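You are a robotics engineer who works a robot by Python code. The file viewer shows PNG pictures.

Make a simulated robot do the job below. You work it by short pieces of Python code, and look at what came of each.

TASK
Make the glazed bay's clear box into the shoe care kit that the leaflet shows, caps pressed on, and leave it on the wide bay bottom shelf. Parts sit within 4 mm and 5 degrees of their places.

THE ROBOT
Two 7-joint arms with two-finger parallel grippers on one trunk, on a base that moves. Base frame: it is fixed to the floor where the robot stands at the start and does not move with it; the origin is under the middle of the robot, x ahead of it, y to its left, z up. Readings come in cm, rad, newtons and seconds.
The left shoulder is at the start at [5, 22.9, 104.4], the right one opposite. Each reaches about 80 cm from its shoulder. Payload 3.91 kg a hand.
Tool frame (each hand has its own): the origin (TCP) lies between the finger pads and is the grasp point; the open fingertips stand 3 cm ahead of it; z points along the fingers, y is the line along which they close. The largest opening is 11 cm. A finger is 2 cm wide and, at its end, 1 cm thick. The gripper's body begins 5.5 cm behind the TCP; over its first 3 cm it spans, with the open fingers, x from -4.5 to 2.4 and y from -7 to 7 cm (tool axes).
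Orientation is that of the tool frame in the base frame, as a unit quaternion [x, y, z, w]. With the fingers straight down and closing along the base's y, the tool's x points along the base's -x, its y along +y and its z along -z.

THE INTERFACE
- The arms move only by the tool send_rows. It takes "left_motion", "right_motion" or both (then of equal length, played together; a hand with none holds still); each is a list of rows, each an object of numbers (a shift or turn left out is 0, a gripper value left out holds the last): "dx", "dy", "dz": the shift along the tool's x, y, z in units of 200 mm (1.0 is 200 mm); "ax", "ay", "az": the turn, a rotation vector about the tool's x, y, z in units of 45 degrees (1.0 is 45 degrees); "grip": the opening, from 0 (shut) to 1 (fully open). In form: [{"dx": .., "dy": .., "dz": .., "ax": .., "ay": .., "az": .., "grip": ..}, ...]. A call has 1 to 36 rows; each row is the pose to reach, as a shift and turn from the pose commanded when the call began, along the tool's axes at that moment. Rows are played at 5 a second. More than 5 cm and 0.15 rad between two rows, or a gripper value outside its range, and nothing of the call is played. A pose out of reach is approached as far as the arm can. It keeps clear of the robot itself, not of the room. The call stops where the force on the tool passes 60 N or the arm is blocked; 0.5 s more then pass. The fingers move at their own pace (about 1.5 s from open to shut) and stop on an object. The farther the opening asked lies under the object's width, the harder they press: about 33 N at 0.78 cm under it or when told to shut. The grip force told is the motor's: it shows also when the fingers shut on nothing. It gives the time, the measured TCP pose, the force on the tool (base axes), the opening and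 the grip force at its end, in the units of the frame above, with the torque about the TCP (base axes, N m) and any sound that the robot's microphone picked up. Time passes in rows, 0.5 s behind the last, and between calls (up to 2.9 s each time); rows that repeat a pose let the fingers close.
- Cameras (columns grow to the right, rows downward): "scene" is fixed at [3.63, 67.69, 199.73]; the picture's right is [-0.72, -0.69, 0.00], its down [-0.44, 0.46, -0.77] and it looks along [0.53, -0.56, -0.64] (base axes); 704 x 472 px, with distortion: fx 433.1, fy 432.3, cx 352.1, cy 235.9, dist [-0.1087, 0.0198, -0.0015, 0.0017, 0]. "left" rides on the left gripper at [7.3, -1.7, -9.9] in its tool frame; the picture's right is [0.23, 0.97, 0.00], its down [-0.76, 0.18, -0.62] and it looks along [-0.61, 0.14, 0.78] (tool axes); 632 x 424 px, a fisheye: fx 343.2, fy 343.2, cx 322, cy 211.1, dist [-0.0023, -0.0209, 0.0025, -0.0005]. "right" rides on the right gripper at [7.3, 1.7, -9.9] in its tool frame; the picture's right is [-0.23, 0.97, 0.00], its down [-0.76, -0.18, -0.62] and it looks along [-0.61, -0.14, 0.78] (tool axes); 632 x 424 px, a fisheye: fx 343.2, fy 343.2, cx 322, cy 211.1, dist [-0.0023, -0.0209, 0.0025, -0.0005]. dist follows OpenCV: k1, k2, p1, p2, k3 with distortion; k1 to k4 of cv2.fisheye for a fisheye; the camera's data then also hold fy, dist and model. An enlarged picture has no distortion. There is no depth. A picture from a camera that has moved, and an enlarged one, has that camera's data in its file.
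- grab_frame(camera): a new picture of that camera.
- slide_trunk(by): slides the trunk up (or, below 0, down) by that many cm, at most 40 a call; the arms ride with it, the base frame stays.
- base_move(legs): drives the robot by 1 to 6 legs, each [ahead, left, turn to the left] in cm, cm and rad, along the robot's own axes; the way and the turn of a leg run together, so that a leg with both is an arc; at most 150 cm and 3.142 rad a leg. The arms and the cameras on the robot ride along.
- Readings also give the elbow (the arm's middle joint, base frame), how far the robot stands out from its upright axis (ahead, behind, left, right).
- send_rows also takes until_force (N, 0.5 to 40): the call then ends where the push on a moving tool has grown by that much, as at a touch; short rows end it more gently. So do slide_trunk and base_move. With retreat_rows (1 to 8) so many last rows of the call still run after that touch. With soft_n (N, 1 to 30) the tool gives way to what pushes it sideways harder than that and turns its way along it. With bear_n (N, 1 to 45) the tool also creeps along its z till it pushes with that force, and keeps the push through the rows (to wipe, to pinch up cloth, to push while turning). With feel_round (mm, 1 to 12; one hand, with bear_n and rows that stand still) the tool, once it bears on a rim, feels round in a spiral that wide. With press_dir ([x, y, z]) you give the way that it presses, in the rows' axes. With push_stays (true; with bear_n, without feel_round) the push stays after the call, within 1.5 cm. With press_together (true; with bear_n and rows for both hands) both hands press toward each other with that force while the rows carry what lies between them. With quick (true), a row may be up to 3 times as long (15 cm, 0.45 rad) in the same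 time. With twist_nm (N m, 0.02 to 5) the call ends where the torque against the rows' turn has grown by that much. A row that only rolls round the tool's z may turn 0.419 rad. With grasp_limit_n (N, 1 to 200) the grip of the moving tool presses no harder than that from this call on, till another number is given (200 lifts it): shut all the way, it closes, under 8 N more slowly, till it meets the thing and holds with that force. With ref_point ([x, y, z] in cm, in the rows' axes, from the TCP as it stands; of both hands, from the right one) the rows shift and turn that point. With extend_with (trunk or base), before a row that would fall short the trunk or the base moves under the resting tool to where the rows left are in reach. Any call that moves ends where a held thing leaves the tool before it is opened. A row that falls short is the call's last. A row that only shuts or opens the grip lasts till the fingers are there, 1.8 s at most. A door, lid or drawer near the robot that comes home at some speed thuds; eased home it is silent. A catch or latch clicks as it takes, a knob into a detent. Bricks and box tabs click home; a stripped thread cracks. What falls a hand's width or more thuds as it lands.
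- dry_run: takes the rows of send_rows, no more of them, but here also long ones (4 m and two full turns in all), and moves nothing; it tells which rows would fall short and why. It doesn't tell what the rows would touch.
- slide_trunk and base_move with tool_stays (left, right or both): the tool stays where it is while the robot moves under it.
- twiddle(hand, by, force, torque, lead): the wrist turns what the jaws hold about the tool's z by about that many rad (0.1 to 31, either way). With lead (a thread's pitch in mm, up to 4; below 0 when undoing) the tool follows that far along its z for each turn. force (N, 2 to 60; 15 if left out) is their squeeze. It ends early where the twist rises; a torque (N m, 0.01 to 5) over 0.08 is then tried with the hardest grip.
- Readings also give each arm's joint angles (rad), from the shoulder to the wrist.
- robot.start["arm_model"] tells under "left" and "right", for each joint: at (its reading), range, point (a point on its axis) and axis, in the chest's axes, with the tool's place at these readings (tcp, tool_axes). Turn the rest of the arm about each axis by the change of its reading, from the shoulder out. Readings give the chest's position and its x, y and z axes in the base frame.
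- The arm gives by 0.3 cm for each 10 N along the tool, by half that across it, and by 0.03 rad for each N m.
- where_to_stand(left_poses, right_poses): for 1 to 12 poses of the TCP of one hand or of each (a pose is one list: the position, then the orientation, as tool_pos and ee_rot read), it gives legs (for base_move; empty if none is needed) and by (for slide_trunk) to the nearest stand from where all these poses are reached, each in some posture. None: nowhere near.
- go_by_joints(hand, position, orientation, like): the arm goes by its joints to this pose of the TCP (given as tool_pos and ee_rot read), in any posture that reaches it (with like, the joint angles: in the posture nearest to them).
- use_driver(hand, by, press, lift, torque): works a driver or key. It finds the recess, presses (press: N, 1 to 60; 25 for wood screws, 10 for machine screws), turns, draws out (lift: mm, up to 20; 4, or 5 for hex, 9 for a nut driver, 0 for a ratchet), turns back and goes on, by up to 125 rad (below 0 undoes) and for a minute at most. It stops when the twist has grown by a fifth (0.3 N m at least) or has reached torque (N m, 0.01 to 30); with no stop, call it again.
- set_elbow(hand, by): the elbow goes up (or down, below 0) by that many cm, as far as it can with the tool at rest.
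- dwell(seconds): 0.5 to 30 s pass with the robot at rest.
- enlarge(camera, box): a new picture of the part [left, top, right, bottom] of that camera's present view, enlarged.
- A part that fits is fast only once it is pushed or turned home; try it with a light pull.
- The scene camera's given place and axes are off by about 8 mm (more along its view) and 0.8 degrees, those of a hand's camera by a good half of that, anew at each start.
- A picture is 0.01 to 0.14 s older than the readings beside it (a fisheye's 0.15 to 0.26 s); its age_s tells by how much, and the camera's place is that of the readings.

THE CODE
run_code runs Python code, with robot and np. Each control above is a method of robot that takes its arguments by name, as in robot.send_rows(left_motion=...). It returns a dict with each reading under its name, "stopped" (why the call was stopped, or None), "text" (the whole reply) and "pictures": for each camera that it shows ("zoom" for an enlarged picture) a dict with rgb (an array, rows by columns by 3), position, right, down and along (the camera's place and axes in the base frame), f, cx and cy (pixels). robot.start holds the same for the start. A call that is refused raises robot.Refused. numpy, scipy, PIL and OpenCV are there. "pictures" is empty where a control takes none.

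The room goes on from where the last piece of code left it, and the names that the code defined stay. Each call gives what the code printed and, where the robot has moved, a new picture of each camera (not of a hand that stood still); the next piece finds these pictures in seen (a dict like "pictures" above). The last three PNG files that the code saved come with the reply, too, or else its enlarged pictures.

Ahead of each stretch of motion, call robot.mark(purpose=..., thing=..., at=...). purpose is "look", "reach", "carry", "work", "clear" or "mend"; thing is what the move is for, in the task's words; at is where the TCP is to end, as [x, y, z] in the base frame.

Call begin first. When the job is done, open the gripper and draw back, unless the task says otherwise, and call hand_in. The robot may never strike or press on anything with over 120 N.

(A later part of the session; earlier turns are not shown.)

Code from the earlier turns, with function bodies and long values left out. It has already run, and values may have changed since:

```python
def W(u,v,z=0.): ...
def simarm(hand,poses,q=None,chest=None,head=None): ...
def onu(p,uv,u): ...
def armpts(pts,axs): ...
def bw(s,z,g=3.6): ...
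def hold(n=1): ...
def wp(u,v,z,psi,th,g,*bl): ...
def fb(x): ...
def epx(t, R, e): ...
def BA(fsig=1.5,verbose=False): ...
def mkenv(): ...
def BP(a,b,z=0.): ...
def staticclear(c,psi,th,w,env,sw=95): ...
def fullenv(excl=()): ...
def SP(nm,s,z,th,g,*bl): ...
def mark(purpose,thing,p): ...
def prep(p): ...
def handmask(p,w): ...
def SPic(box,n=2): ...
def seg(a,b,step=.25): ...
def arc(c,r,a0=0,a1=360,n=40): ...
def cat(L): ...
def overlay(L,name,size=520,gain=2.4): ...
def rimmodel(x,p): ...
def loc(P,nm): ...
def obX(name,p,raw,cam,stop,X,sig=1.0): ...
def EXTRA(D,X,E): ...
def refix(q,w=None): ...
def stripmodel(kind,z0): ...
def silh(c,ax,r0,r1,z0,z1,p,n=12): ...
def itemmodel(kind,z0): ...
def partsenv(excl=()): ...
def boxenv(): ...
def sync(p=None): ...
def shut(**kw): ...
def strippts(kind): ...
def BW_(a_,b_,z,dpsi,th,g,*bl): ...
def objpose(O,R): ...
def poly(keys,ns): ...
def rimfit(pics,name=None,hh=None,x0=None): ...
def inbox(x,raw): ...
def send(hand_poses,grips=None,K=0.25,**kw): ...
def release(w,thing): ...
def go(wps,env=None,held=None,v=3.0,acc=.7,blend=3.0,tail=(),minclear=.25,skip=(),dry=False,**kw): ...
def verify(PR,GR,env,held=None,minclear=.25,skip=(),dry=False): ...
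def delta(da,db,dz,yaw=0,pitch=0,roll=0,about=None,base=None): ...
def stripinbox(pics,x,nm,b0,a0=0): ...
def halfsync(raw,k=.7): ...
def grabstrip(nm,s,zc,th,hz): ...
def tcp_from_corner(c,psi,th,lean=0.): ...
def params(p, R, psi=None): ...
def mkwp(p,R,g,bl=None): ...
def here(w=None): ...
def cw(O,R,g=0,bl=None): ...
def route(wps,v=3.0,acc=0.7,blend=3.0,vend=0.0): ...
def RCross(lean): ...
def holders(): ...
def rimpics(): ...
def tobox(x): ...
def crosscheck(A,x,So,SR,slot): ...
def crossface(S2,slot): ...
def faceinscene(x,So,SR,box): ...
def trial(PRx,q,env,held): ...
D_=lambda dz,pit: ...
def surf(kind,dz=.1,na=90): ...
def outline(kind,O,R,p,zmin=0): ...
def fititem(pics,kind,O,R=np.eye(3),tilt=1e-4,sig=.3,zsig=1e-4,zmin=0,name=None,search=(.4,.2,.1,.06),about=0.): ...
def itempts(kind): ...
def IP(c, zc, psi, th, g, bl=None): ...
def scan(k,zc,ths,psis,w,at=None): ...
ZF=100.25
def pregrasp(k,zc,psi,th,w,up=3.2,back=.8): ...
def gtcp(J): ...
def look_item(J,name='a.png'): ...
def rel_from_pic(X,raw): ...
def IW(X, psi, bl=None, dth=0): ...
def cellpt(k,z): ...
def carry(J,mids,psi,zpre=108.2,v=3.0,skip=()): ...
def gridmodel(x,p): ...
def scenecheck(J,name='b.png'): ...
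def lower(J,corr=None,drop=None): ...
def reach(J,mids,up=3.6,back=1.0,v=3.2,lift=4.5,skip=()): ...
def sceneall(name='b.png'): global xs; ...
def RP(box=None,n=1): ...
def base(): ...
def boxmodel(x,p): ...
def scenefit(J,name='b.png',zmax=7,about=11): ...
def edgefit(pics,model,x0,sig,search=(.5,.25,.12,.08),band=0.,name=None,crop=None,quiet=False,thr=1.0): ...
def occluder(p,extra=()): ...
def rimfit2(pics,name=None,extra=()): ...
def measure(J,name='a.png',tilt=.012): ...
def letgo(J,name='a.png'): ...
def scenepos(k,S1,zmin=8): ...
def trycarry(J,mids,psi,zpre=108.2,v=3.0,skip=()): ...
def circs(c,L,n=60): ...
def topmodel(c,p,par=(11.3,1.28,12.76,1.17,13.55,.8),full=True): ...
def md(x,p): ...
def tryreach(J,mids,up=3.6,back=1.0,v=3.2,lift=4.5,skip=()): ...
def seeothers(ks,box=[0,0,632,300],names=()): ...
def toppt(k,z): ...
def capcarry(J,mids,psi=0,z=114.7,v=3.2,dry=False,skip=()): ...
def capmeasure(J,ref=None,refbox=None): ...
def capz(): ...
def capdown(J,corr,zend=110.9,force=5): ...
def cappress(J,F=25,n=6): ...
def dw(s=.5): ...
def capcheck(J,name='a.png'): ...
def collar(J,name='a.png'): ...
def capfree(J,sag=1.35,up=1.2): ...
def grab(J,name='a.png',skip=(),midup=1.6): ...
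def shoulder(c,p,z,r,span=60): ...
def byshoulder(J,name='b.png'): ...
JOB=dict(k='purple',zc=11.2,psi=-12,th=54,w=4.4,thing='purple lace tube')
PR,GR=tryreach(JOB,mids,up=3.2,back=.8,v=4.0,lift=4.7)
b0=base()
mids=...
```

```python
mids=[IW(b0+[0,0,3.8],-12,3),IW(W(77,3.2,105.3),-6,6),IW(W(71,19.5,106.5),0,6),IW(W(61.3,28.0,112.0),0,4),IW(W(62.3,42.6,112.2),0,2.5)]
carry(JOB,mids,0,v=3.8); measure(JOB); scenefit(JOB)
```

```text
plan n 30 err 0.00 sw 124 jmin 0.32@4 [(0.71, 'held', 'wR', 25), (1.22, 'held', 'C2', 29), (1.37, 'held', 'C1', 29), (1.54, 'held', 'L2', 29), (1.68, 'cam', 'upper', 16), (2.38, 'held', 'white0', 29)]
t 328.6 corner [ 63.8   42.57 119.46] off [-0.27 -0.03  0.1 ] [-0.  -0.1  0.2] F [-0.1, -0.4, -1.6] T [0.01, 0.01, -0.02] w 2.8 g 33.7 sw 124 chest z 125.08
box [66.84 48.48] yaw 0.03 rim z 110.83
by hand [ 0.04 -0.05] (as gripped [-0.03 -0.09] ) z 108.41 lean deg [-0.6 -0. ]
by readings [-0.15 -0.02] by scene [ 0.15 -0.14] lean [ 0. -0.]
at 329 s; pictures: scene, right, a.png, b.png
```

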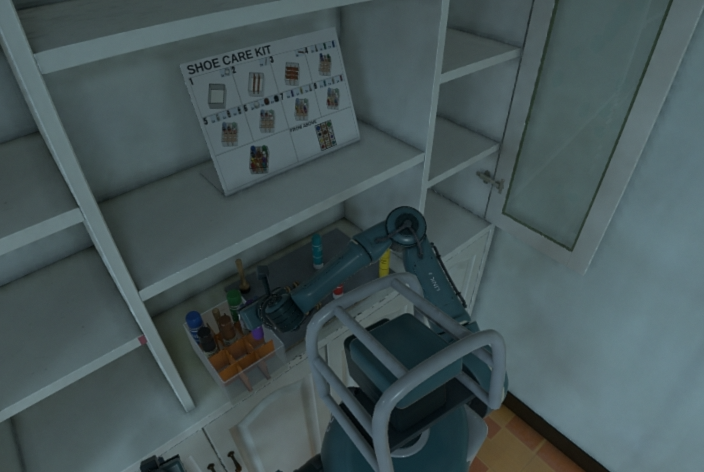

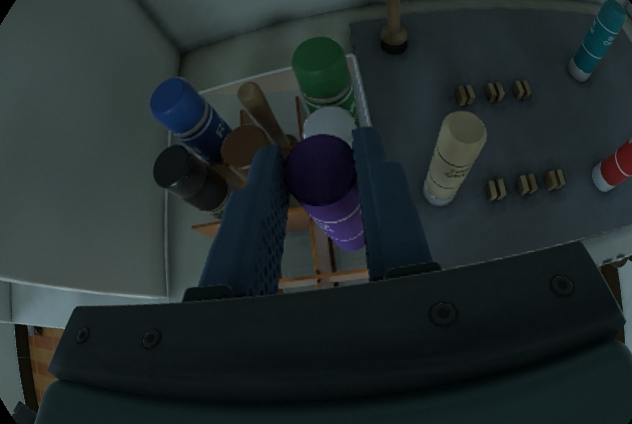

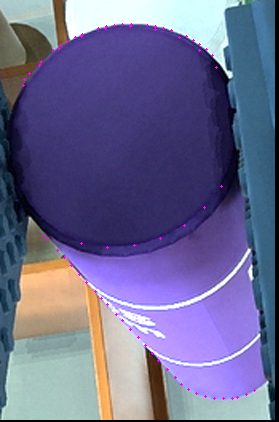

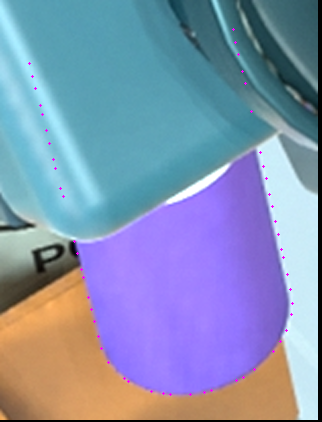

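```python
JOB['w']=4.2
if lower(JOB,(-0.03,0.05)): letgo(JOB)
```

```text
plan n 24 err 0.00 sw 124 jmin 0.52@3 [(0.2, 'finger', 'wR', 21), (1.97, 'body', 'wF', 23), (2.12, 'body', 'wR', 23), (3.01, 'finger', 'white1', 14), (3.09, 'finger', 'white0', 23), (3.11, 'finger', 'L2', 23)]
t 333.7 corner [ 63.94  42.55 111.45] off [-0.04 -0.09  0.73] [-0.1 -0.1  0.1] F [0.4, 1.1, 1.0] T [-0.03, 0.03, -0.01] w 2.8 g 33.3 sw 123 chest z 125.11
  >> stopped in row 23 (right hand): the force on the tool changed by as much as was asked; the commanded pose now lies on the row's line, as far along as the tool got
base z by readings 100.29
t 334.3 corner [ 63.94  42.55 111.45] off [0. 0. 0.] [0. 0. 0.] F [0.2, 0.8, 1.1] T [-0.03, 0.01, -0.01] w 4.17 g 0.1 sw 123 chest z 125.11
box [66.62 48.44] yaw -0.07 rim z 111.06
purple stands off its place by [0.05 0.02]
at 334 s; pictures: scene, right, a.png
```

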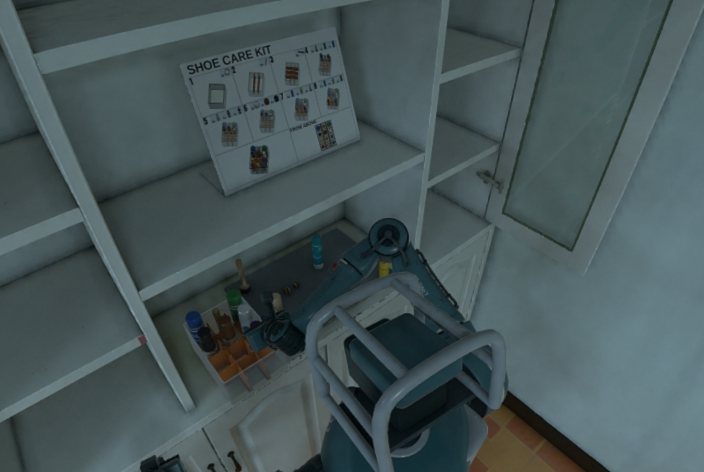

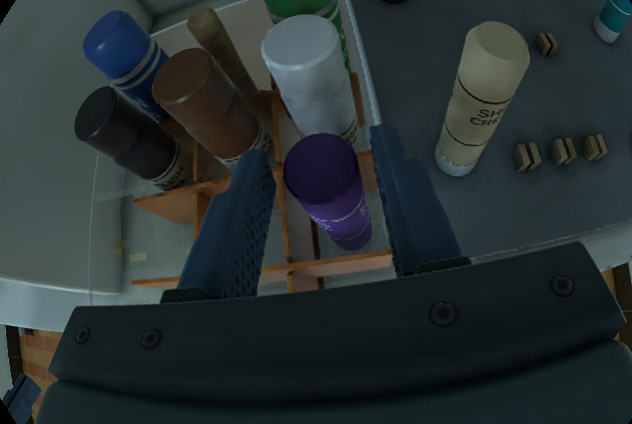

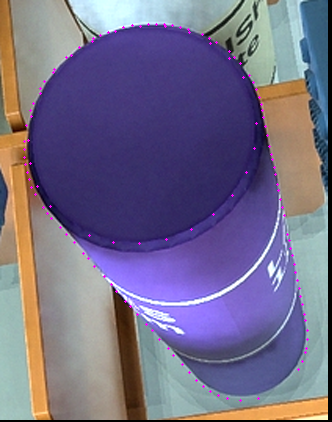

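```python
JOB=dict(k='yellow',zc=11.2,psi=0,th=54,w=4.3,thing='yellow lace tube')
mids=[wp(62.3,32,115.6,0,54,4.3,4)]
reach(JOB,mids,up=3.2,back=.8,v=4.0,lift=4.0);
```

```text
plan n 21 err 0.00 sw 80 jmin 0.20@3 [(0.52, 'finger', 'purple0', 0), (0.63, 'finger', 'wR', 0), (1.71, 'finger', 'yellow0', 18), (2.66, 'finger', 'red0', 13), (2.86, 'body', 'wF', 0), (2.94, 'body', 'wR', 0)]
t 338.8 corner [ 62.4   -2.49 114.87] off [-0.12 -0.04 -0.23] [ 0.5  0.1 -0.1] F [-0.1, -0.3, 0.1] T [0.03, 0.02, 0.01] w 4.28 g 0.1 sw 82 chest z 125.0
yellow seen at [ 63.01  -2.5  100.71] moved from map [-0.17 -0.03 -0.  ] pic-cmd [-0.07  0.04 -0.19]
at 339 s; pictures: scene, right, a.png
```

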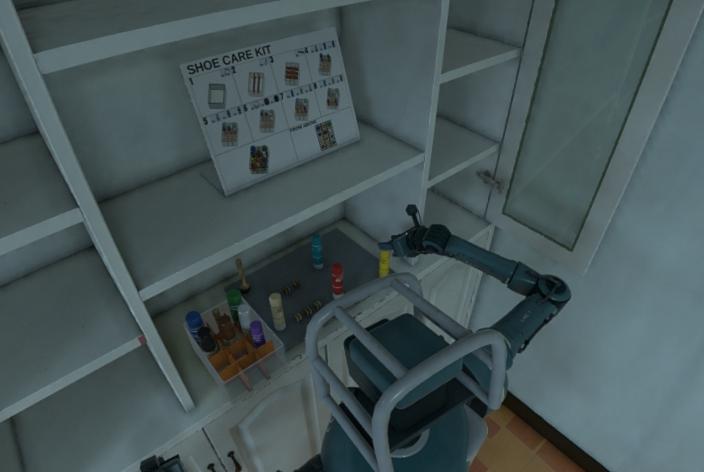

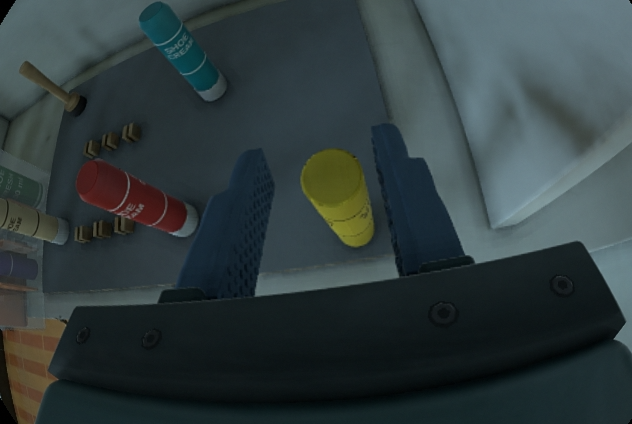

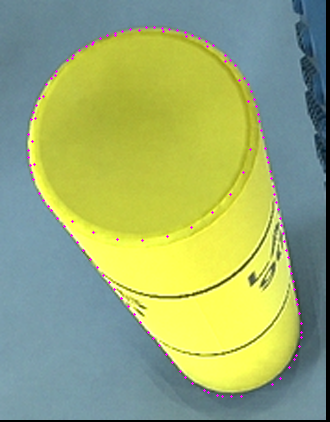

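```python
HELD=grab(JOB)
b0=base()
mids=[IW(b0+[0,0,3.8],0,3),IW(W(61.3,9,110),0,6),IW(W(61.5,32,114.0),0,6),IW(W(62.0,47,114.0),0,3),IW(W(62.8,54.15,112.3),0,2.5)]
trycarry(JOB,mids,0,v=3.8);
```

```text
plan n 6 err 0.00 sw 86 jmin 0.44@3 [(0.64, 'finger', 'yellow0', 2), (6.34, 'body', 'yellow0', 5)]
t 341.1 corner [ 63.19  -2.42 111.77] off [-0.06  0.11 -0.24] [ 0.1 -0.2  0.2] F [0.5, 0.1, -0.4] T [-0.02, -0.05, 0.0] w 2.75 g 33.3 sw 87 chest z 125.0
in hand: axis off centre -0.01, behind corner 0.11, base below corner 11.15
plan n 26 err 0.00 sw 124 jmin 0.25@4 [(1.0, 'held', 'purple0', 17), (1.03, 'held', 'wL', 23), (1.22, 'held', 'C2', 25), (1.37, 'held', 'C1', 25), (1.49, 'held', 'L1', 25), (1.94, 'held', 'red0', 8)]
at 341 s; pictures: scene, right, a.png
```

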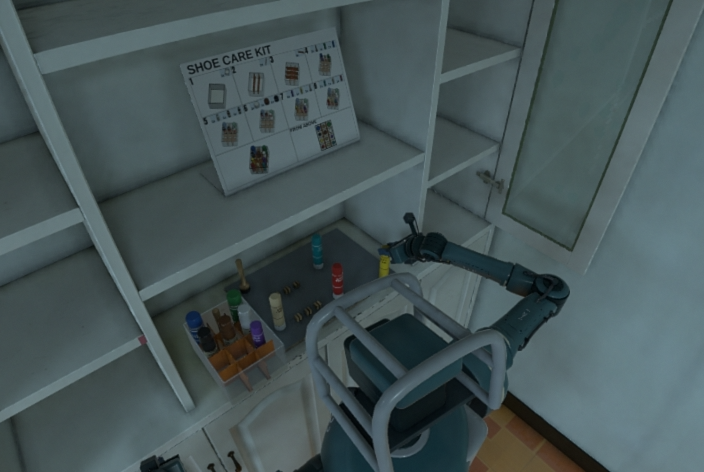

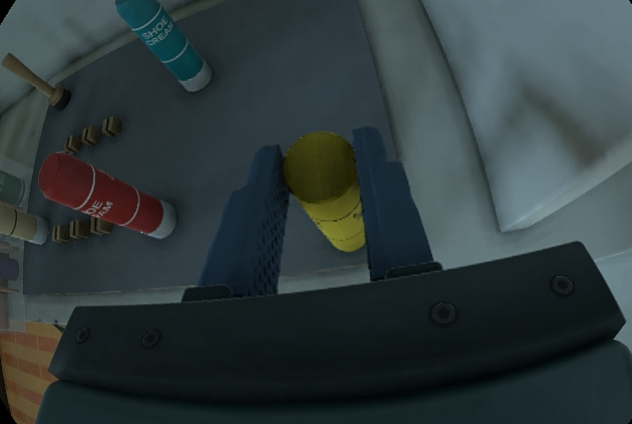

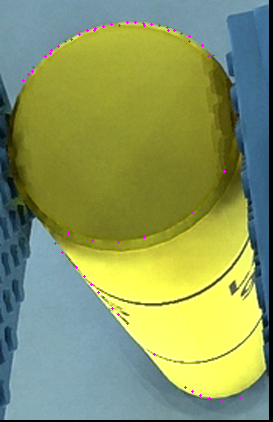

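```python
mids=[IW(b0+[0,0,3.8],0,3),IW(W(61.2,9,110),0,6),IW(W(61.3,31,114.4),0,6),IW(W(62.0,47,114.4),0,3),IW(W(62.8,54.15,112.5),0,2.5)]
carry(JOB,mids,0,v=3.7); measure(JOB); scenefit(JOB)
```

```text
plan n 27 err 0.00 sw 124 jmin 0.25@4 [(1.03, 'held', 'wL', 24), (1.22, 'held', 'C2', 26), (1.37, 'held', 'C1', 26), (1.45, 'held', 'purple0', 16), (1.49, 'held', 'L1', 26), (2.07, 'held', 'red0', 9)]
t 346.9 corner [ 64.24  54.19 119.26] off [ 0.15  0.03 -0.09] [ 0.  -0.  -0.1] F [-0.1, 0.3, 0.7] T [-0.03, 0.02, -0.01] w 2.77 g 33.0 sw 124 chest z 125.1
box [66.8  48.35] yaw -0.08 rim z 111.15
by hand [0.31 0.18] (as gripped [ 0.25 -0.06] ) z 108.20 lean deg [-0.1 -1. ]
by readings [0.1  0.02] by scene [0.5  0.08] lean [0. 0.]
at 347 s; pictures: scene, right, a.png, b.png
```

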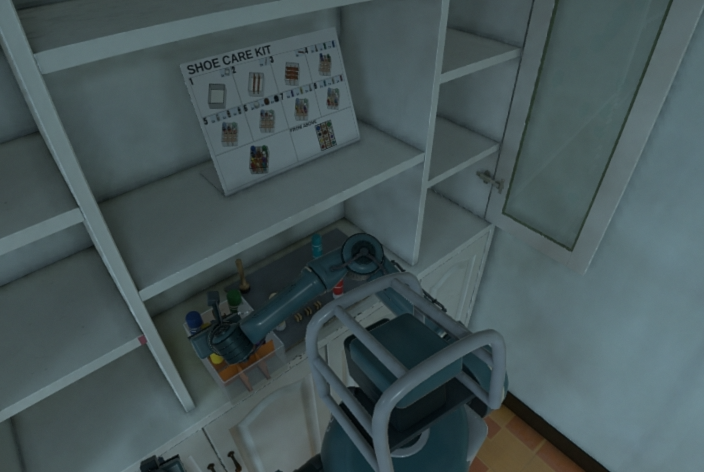

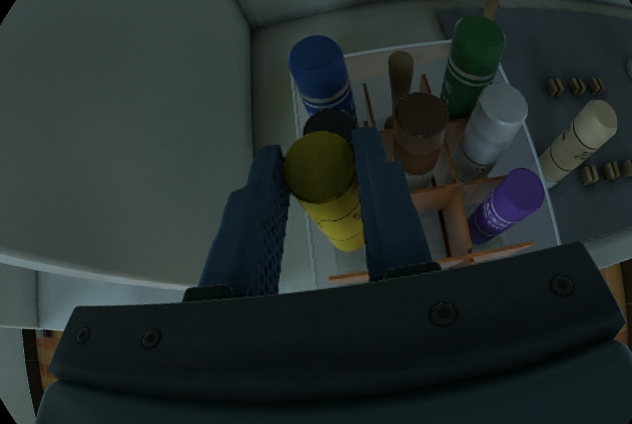

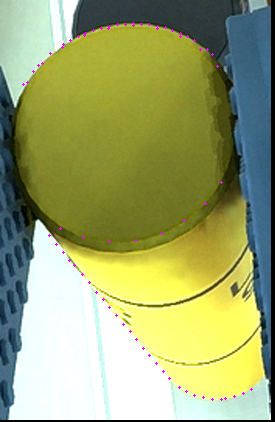

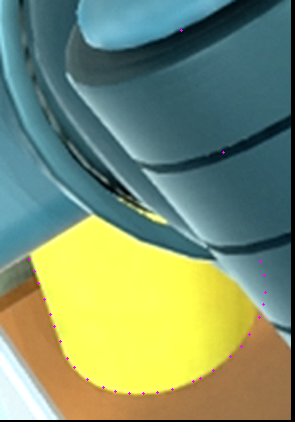

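```python
JOB['w']=4.2
if lower(JOB,(-0.26,-0.03)): letgo(JOB)
```

```text
plan n 24 err 0.00 sw 124 jmin 0.24@2 [(0.18, 'finger', 'wL', 22), (2.06, 'body', 'wF', 23), (2.2, 'body', 'wL', 23), (2.93, 'finger', 'black1', 14), (3.04, 'finger', 'black0', 23), (3.17, 'finger', 'L1', 23)]
t 352.0 corner [ 63.93  54.11 111.16] off [ 0.07 -0.03  0.38] [ 0.  -0.  -0.1] F [0.5, -0.2, 0.6] T [-0.06, 0.03, 0.02] w 2.77 g 33.5 sw 125 chest z 125.07
  >> stopped in row 23 (right hand): the force on the tool changed by as much as was asked; the commanded pose now lies on the row's line, as far along as the tool got
base z by readings 100.01
t 352.6 corner [ 63.93  54.11 111.15] off [ 0.    0.   -0.01] [0. 0. 0.] F [-0.4, -1.3, 0.8] T [0.01, 0.0, 0.0] w 4.24 g 0.0 sw 125 chest z 125.08
box [66.7  48.35] yaw -0.10 rim z 110.97
yellow stands off its place by [-0.05  0.2 ]
at 353 s; pictures: scene, right, a.png
```

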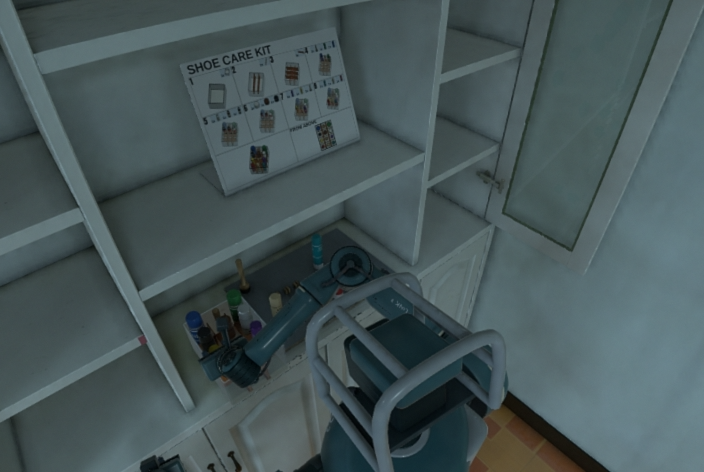

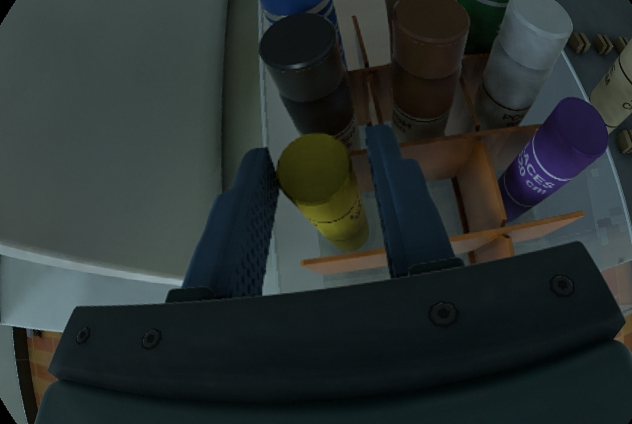

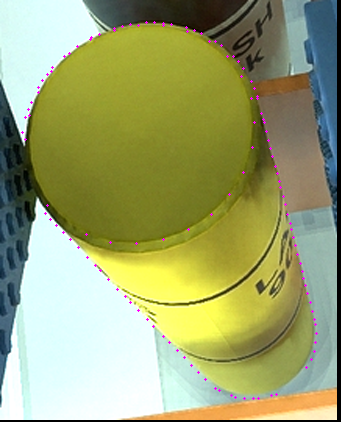

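```python
JOB=dict(k='brush2',zc=10.5,psi=0,th=52,w=3.3,thing='second brush')
mids=[wp(64,41,116.0,0,53,3.6,4),wp(74,33.5,116.2,0,52,3.3,5)]
reach(JOB,mids,up=4.0,back=.8,v=3.8,lift=4.6,skip=[('finger','wL')]);
```

```text
plan n 22 err 0.00 sw 117 jmin 0.24@2 [(0.36, 'finger', 'yellow0', 0), (1.64, 'finger', 'brush21', 21), (2.07, 'finger', 'cream0', 11), (2.11, 'finger', 'white1', 11), (2.57, 'body', 'wF', 0), (2.69, 'body', 'wL', 0)]
t 357.3 corner [ 86.52  34.31 115.05] off [ 0.01  0.1  -0.15] [ 0.2  0.2 -0.2] F [0.8, -1.7, 0.3] T [0.01, 0.0, 0.0] w 3.36 g 0.1 sw 117 chest z 125.07
brush2 seen at [ 87.49  34.32 100.71] moved from map [ 0.33  0.1  -0.  ] pic-cmd [ 0.16  0.02 -0.03]
at 357 s; pictures: scene, right, a.png
```

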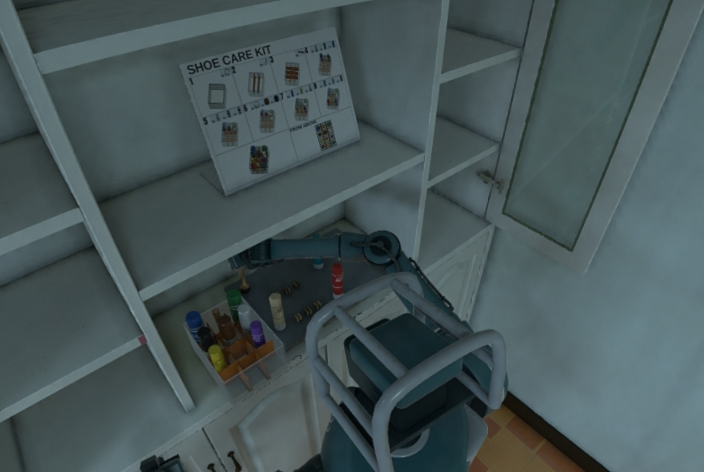

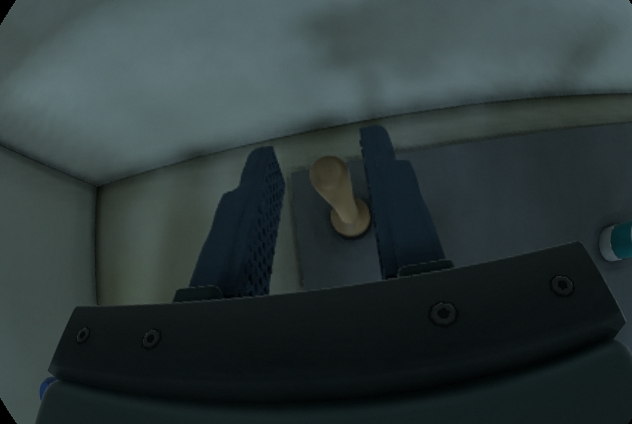

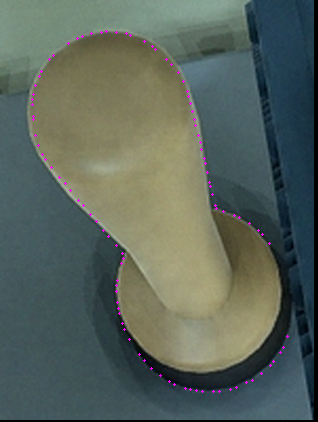

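```python
HELD=grab(JOB)
b0=base()
mids=[IW(b0+[0,0,3.5],0,3),IW(W(73,27,106.3),0,6),IW(W(61.8,27.5,111.3),0,4),IW(W(61.3,37,114.4),0,4),IW(W(62.3,48.4,114.4),0,2.2)]
trycarry(JOB,mids,0,v=3.4);
```

```text
plan n 7 err 0.00 sw 117 jmin 0.53@3 [(0.72, 'finger', 'brush21', 2), (2.26, 'body', 'green0', 6), (4.63, 'body', 'wB', 6), (4.63, 'body', 'wR', 6), (4.85, 'fore', 'upper', 0), (4.97, 'flange', 'green0', 6)]
t 359.9 corner [ 87.51  34.31 111.19] off [ 0.03  0.   -0.03] [ 0.2  0.1 -0.1] F [-0.5, 0.0, 0.0] T [-0.03, -0.02, 0.04] w 1.74 g 33.1 sw 117 chest z 125.07
in hand: axis off centre -0.01, behind corner 0.45, base below corner 10.53
plan n 28 err 0.00 sw 127 jmin 0.35@4 [(1.22, 'held', 'C2', 27), (1.28, 'held', 'L2', 27), (1.33, 'held', 'L1', 27), (1.37, 'held', 'C1', 27), (1.43, 'held', 'purple0', 18), (1.64, 'cam', 'upper', 11)]
at 360 s; pictures: scene, right, a.png
```

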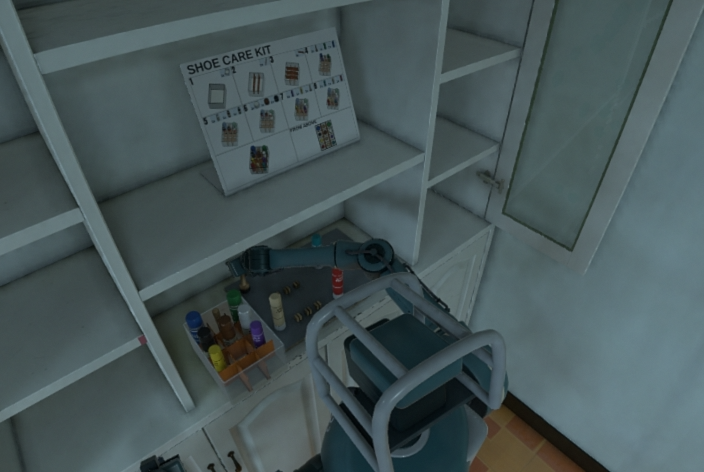

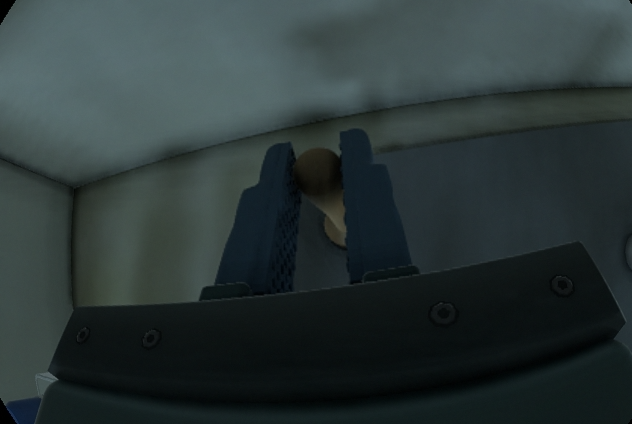

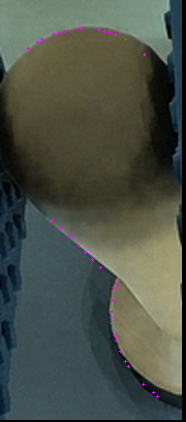

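```python
carry(JOB,mids,0,v=3.4); measure(JOB); scenefit(JOB,zmax=3)
```

```text
plan n 28 err 0.00 sw 127 jmin 0.35@4 [(1.22, 'held', 'C2', 27), (1.28, 'held', 'L2', 27), (1.33, 'held', 'L1', 27), (1.37, 'held', 'C1', 27), (1.43, 'held', 'purple0', 18), (1.64, 'cam', 'upper', 11)]
t 366.0 corner [ 64.44  48.43 118.93] off [0.04 0.06 0.21] [-0.1  0.2  0. ] F [0.3, -0.7, 0.2] T [-0.03, 0.01, -0.02] w 1.74 g 33.0 sw 127 chest z 125.13
box [66.72 48.41] yaw -0.02 rim z 111.03
by hand [ 0.12 -0.04] (as gripped [ 0.09 -0.04] ) z 108.40 lean deg [-0.  0.]
by readings [-0.01  0.01] by scene [0.13 0.03] lean [ 0. -0.]
at 366 s; pictures: scene, right, a.png, b.png
```

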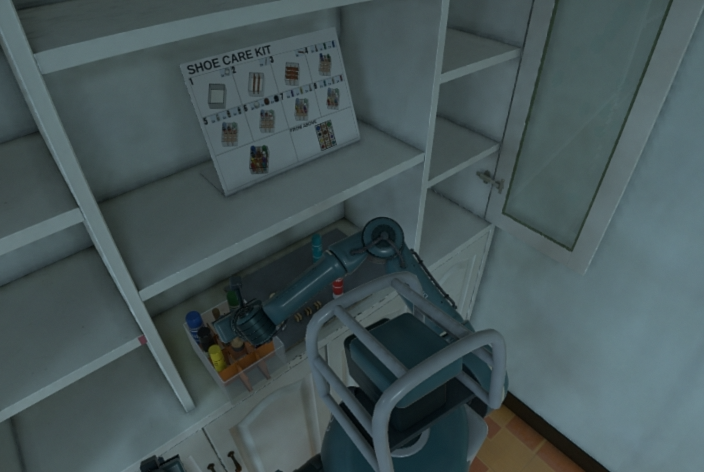

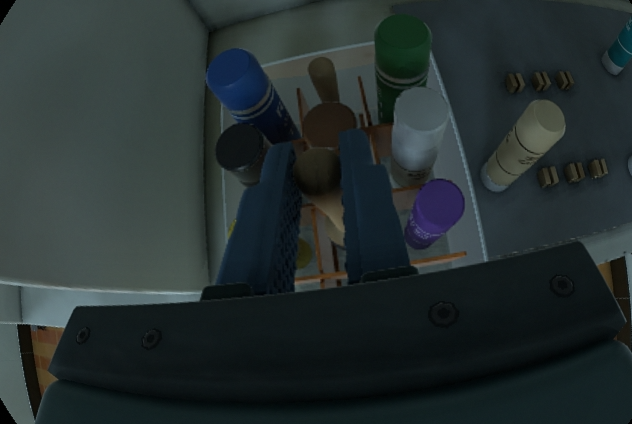

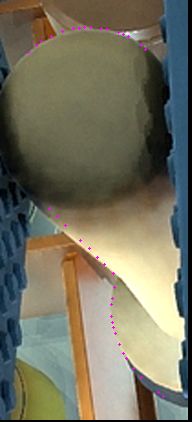

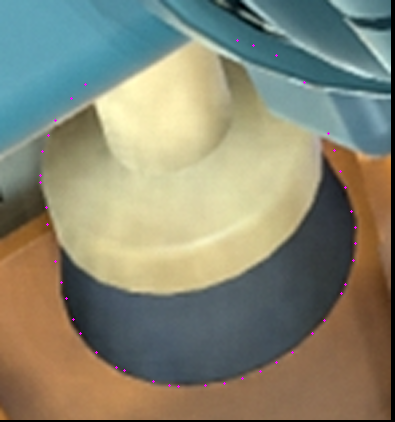

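```python
if lower(JOB,(-0.08,0.0)): letgo(JOB)
```

```text
plan n 24 err 0.00 sw 127 jmin 0.39@2 [(1.65, 'body', 'wF', 23), (1.99, 'finger', 'purple0', 23), (2.18, 'finger', 'yellow0', 23), (2.34, 'finger', 'brown0', 23), (2.42, 'finger', 'brown1', 13), (2.57, 'finger', 'L2', 23)]
t 371.0 corner [ 64.43  48.38 110.63] off [ 0.08 -0.01  0.53] [-0.1  0.   0. ] F [0.1, -0.5, 0.3] T [0.0, -0.03, 0.03] w 1.74 g 32.8 sw 128 chest z 124.83
  >> stopped in row 23 (right hand): the force on the tool changed by as much as was asked; the commanded pose now lies on the row's line, as far along as the tool got
base z by readings 100.11
t 371.5 corner [ 64.43  48.38 110.62] off [ 0.    0.   -0.01] [0. 0. 0.] F [0.2, 0.0, -0.9] T [-0.01, 0.04, 0.01] w 3.35 g 0.0 sw 128 chest z 124.83
box [66.54 48.33] yaw 0.08 rim z 110.99
brush2 stands off its place by [ 0.11 -0.  ]
at 372 s; pictures: scene, right, a.png
```

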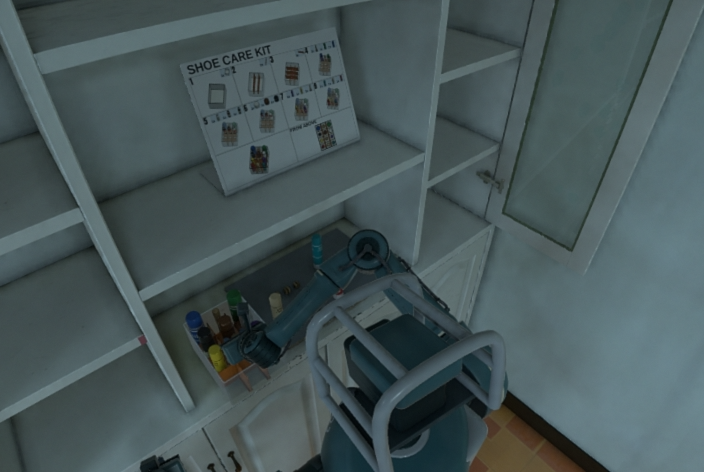

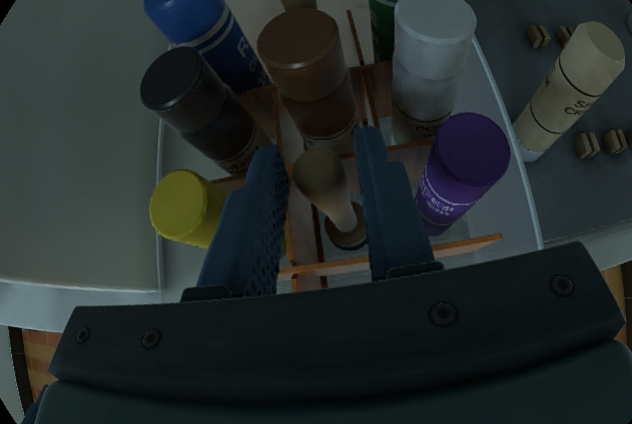

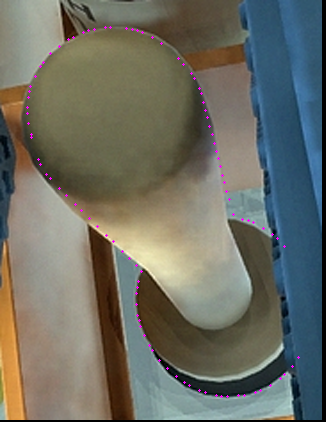

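```python
JOB=dict(k='teal',zc=11.15,psi=0,th=50,w=4.4,thing='teal shoe cream tube')
mids=[wp(65.5,36,116.0,0,51,4.0,5),wp(76,17,116.0,0,50,4.4,5)]
reach(JOB,mids,up=3.6,back=.8,v=3.9,lift=5.2);
```

```text
plan n 21 err 0.00 sw 114 jmin 0.31@3 [(0.75, 'finger', 'brush21', 0), (1.36, 'finger', 'purple0', 0), (1.53, 'finger', 'teal0', 18), (1.53, 'finger', 'yellow0', 0), (1.99, 'finger', 'cream0', 10), (2.35, 'body', 'wF', 0)]
t 376.2 corner [ 80.12  10.52 115.54] off [0.01 0.01 0.07] [ 0.2 -0.4 -0. ] F [-0.1, 0.2, -0.4] T [0.0, -0.04, 0.01] w 4.41 g 0.0 sw 111 chest z 124.76
teal seen at [ 80.78  10.52 100.71] moved from map [ 0.03  0.02 -0.  ] pic-cmd [-0.05  0.02  0.13]
at 376 s; pictures: scene, right, a.png
```

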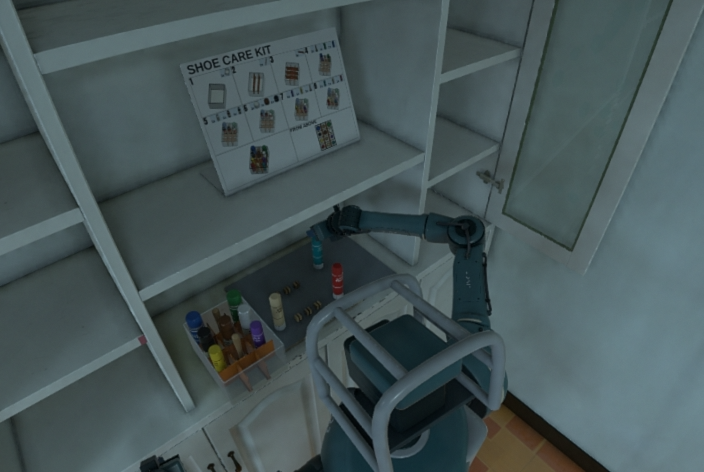

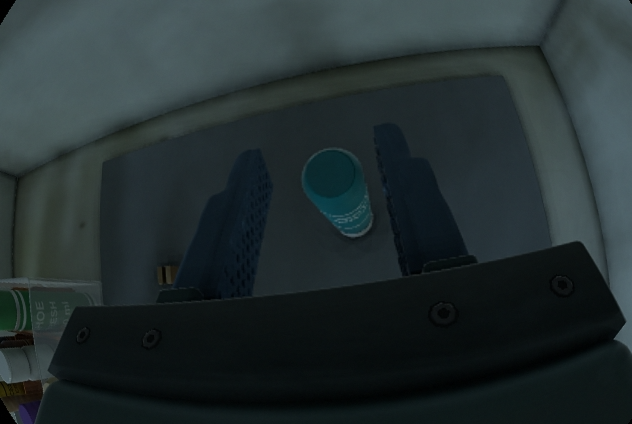

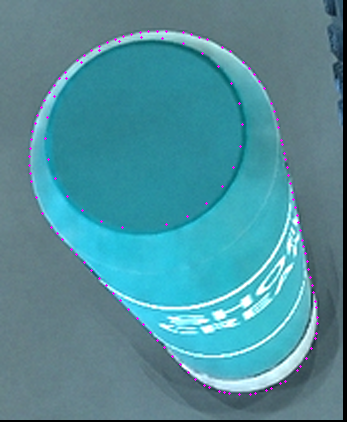

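```python
HELD=grab(JOB)
b0=base()
mids=[IW(b0+[0,0,3.6],0,3),IW(W(69,22.5,106.2),0,6),IW(W(59,31,112.2),0,5),IW(W(58.45,42.6,112.2),0,2.2)]
carry(JOB,mids,0,v=3.5); measure(JOB); scenefit(JOB)
```

```text
plan n 7 err 0.00 sw 113 jmin 0.38@3 [(0.6, 'finger', 'teal0', 2), (3.31, 'body', 'red0', 6), (5.14, 'flange', 'red0', 6), (5.45, 'fore', 'upper', 0), (5.74, 'body', 'teal0', 6), (9.43, 'fore', 'red0', 6)]
t 378.4 corner [ 80.93  10.4  111.82] off [-0.03 -0.08  0.03] [-0.2  0.3 -0.1] F [-0.4, -0.6, 0.4] T [0.01, 0.02, 0.03] w 2.97 g 33.0 sw 111 chest z 125.09
in hand: axis off centre 0.00, behind corner 0.21, base below corner 11.14
plan n 24 err 0.00 sw 126 jmin 0.34@4 [(0.76, 'held', 'wR', 20), (1.14, 'held', 'C1', 23), (1.27, 'held', 'wF', 20), (1.46, 'held', 'L2', 23), (1.86, 'cam', 'upper', 11), (2.48, 'held', 'purple0', 19)]
t 383.5 corner [ 58.6   42.61 119.47] off [-0.06  0.01  0.14] [-0.1  0.2 -0.1] F [0.8, -0.7, -1.4] T [-0.03, 0.0, 0.01] w 2.97 g 33.1 sw 126 chest z 124.8
box [66.72 48.32] yaw 0.06 rim z 110.84
by hand [-0.13  0.15] (as gripped [-0.19  0.04] ) z 108.53 lean deg [-0.3 -0.5]
by readings [-0.06 -0.01] by scene [ 0.06 -0.02] lean [-0.  0.]
at 384 s; pictures: scene, right, a.png, b.png
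```

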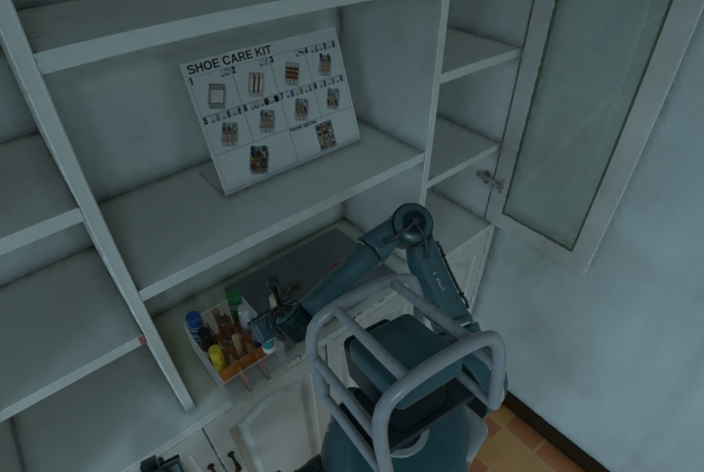

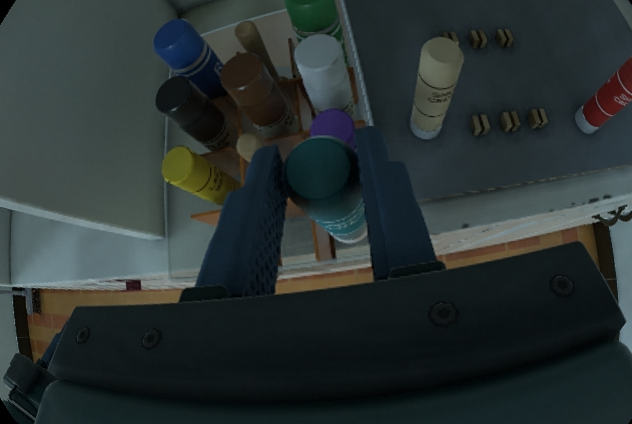

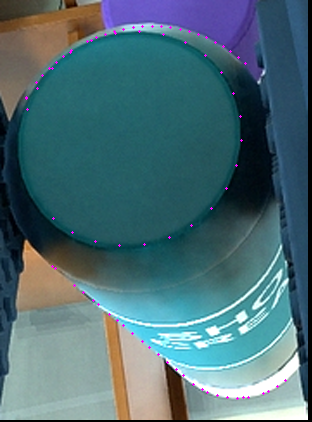

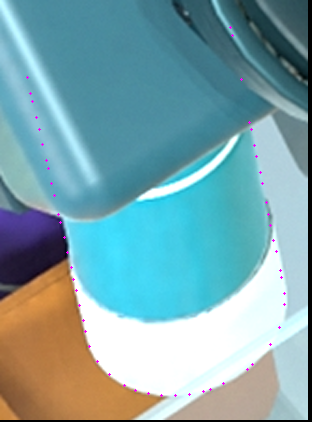

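```python
JOB['w']=4.3
if lower(JOB,(0.08,-0.04)): letgo(JOB)
```

```text
plan n 24 err 0.00 sw 125 jmin 0.43@4 [(0.01, 'finger', 'wR', 21), (1.74, 'finger', 'wF', 23), (2.74, 'finger', 'purple0', 18), (3.03, 'finger', 'L2', 23), (3.74, 'finger', 'C1', 23), (4.33, 'finger', 'brush21', 15)]
t 388.6 corner [ 58.82  42.55 111.43] off [ 0.1  -0.02  0.79] [-0.1  0.1 -0. ] F [0.0, -0.8, 0.3] T [0.01, 0.03, 0.0] w 2.97 g 32.4 sw 125 chest z 124.76
  >> stopped in row 23 (right hand): the force on the tool changed by as much as was asked; the commanded pose now lies on the row's line, as far along as the tool got
base z by readings 100.29
t 389.2 corner [ 58.83  42.55 111.42] off [ 0.01  0.   -0.01] [0. 0. 0.] F [-0.1, -0.5, -1.4] T [0.01, 0.01, 0.0] w 4.28 g 0.0 sw 125 chest z 124.77
box [66.62 48.23] yaw 0.03 rim z 111.01
teal stands off its place by [ 0.17 -0.05]
at 389 s; pictures: scene, right, a.png
```

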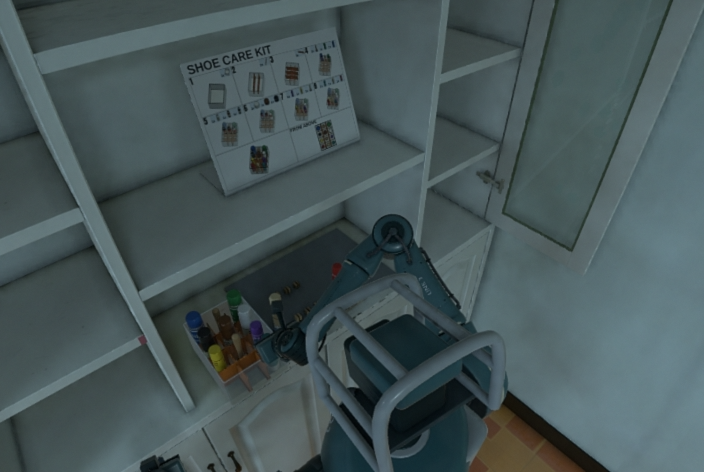

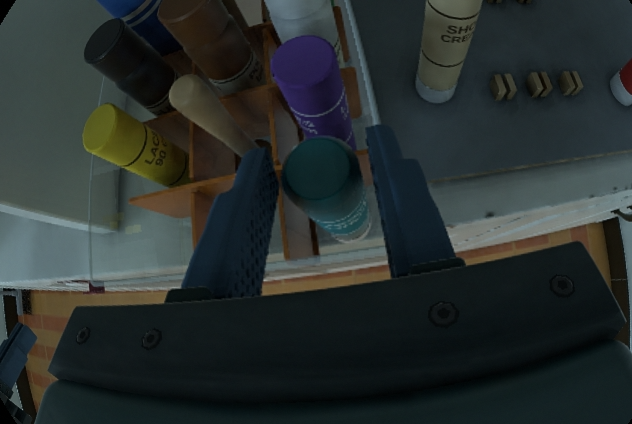

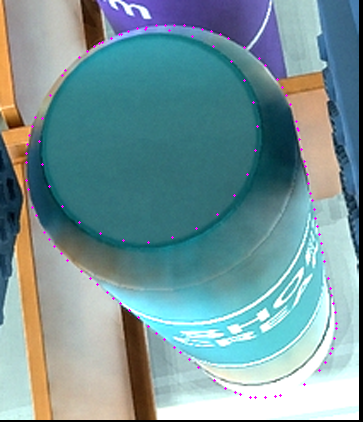

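```python
JOB=dict(k='cream',zc=11.0,psi=0,th=50,w=4.4,thing='cream-coloured shoe cream tube')
reach(JOB,[],up=3.8,back=.8,v=3.0,lift=4.4);
```

```text
plan n 13 err 0.00 sw 120 jmin 0.43@4 [(0.54, 'finger', 'teal0', 0), (0.6, 'finger', 'wR', 0), (1.59, 'finger', 'cream0', 10), (2.51, 'finger', 'wF', 0), (2.73, 'finger', 'purple0', 7), (3.89, 'finger', 'brush21', 0)]
t 392.1 corner [ 67.24  33.67 115.27] off [-0.24 -0.12 -0.24] [ 0.2 -0.1  0.1] F [0.2, 0.3, -0.5] T [0.0, -0.02, 0.0] w 4.36 g 0.0 sw 120 chest z 124.8
cream seen at [ 68.23  33.93 100.71] moved from map [0.1  0.16 0.  ] pic-cmd [-0.19  0.08  0.08]
at 392 s; pictures: scene, right, a.png
```

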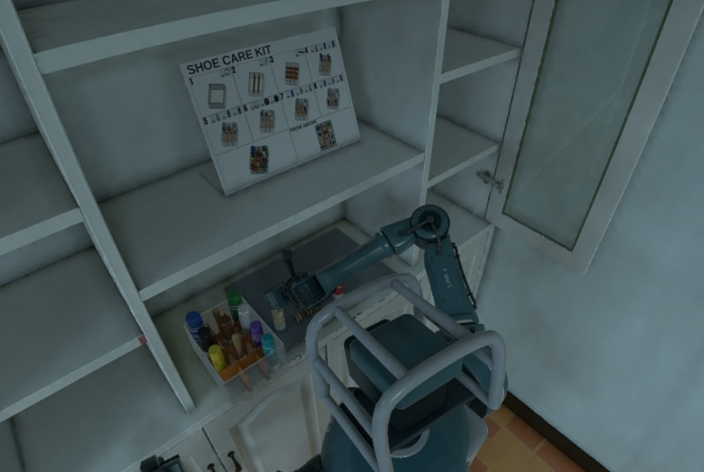

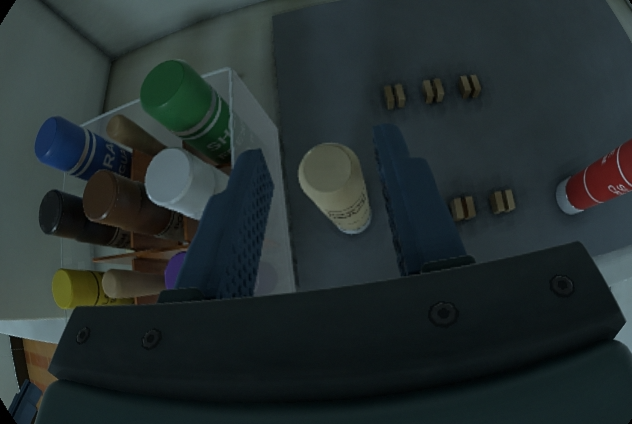

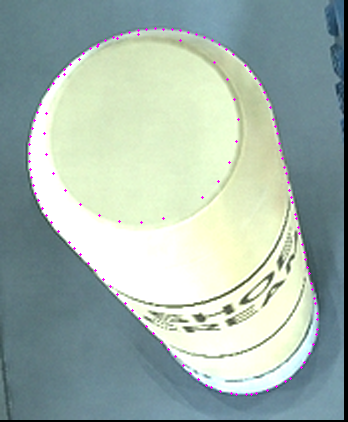

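```python
HELD=grab(JOB)
b0=base()
mids=[IW(b0+[0,0,4],0,3),IW(W(60.0,34.0,115.0),0,4),IW(W(58.45,48.4,115.0),0,2.0)]
carry(JOB,mids,0,v=3.2); measure(JOB); scenefit(JOB)
```

```text
plan n 7 err 0.00 sw 120 jmin 0.47@3 [(0.57, 'finger', 'cream0', 2), (2.84, 'finger', 'wR', 6), (3.23, 'body', 'teal0', 6), (3.81, 'finger', 'white1', 6), (3.9, 'finger', 'white0', 6), (3.94, 'body', 'purple0', 6)]
t 394.2 corner [ 68.44  33.95 111.54] off [-0.12  0.1  -0.13] [ 0.3 -0.   0. ] F [-1.3, 0.9, 0.0] T [0.02, 0.0, 0.0] w 2.99 g 32.8 sw 119 chest z 124.8
in hand: axis off centre -0.03, behind corner 0.26, base below corner 10.89
plan n 22 err 0.00 sw 131 jmin 0.44@2 [(1.14, 'held', 'C1', 21), (1.23, 'held', 'L2', 21), (1.27, 'cam', 'upper', 6), (1.27, 'held', 'L1', 21), (1.27, 'held', 'wF', 18), (1.45, 'held', 'teal0', 11)]
t 399.1 corner [ 58.58  48.36 118.98] off [-0.14 -0.03 -0.12] [ 0.2 -0.1  0. ] F [-0.1, -0.8, -0.2] T [0.01, -0.02, 0.02] w 2.96 g 32.9 sw 132 chest z 124.8
box [66.82 48.37] yaw -0.03 rim z 111.16
by hand [-0.13  0.07] (as gripped [-0.1   0.02] ) z 108.09 lean deg [-0.3 -0.4]
by readings [-0.08  0.02] by scene [0.05 0.03] lean [-0.  0.]
at 399 s; pictures: scene, right, a.png, b.png
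```

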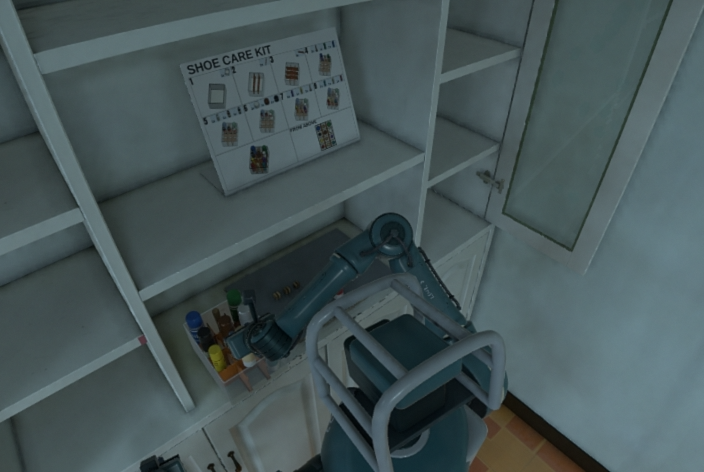

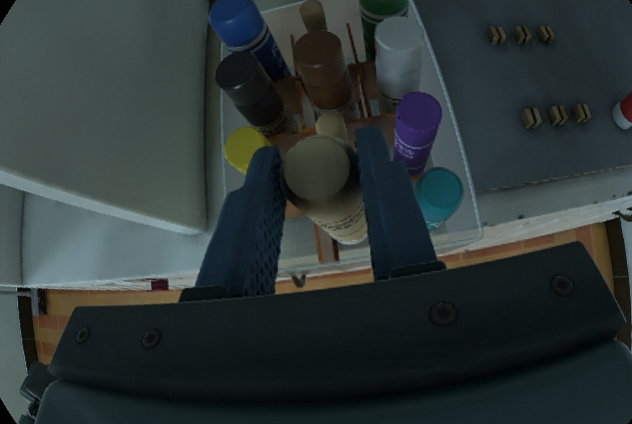

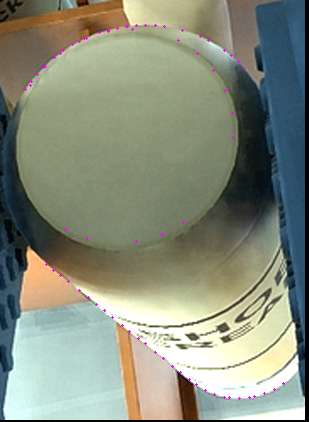

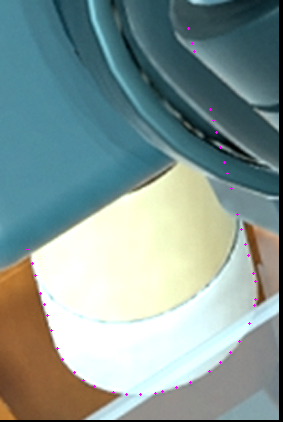

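```python
JOB['w']=4.1
if lower(JOB,(0.0,-0.03)): letgo(JOB)
```

```text
plan n 24 err 0.00 sw 132 jmin 0.36@2 [(1.31, 'finger', 'teal0', 23), (1.66, 'finger', 'wF', 23), (2.94, 'finger', 'L2', 23), (2.96, 'finger', 'L1', 23), (3.44, 'finger', 'brush21', 15), (3.67, 'finger', 'purple0', 17)]
t 404.2 corner [ 58.6   48.4  110.99] off [-0.09  0.05  0.4 ] [ 0.2 -0.1  0. ] F [-0.4, -0.8, 0.4] T [-0.06, -0.01, 0.01] w 2.96 g 32.9 sw 132 chest z 124.8
  >> stopped in row 23 (right hand): the force on the tool changed by as much as was asked; the commanded pose now lies on the row's line, as far along as the tool got
base z by readings 100.09
t 404.7 corner [ 58.73  48.37 111.08] off [ 0.13 -0.03  0.09] [-0.1  0.  -0. ] F [-0.1, -0.2, 0.3] T [-0.02, 0.0, -0.02] w 4.06 g 0.1 sw 133 chest z 124.8
box [66.72 48.21] yaw 0.07 rim z 110.95
cream stands off its place by [-0.02  0.06]
at 405 s; pictures: scene, right, a.png
```

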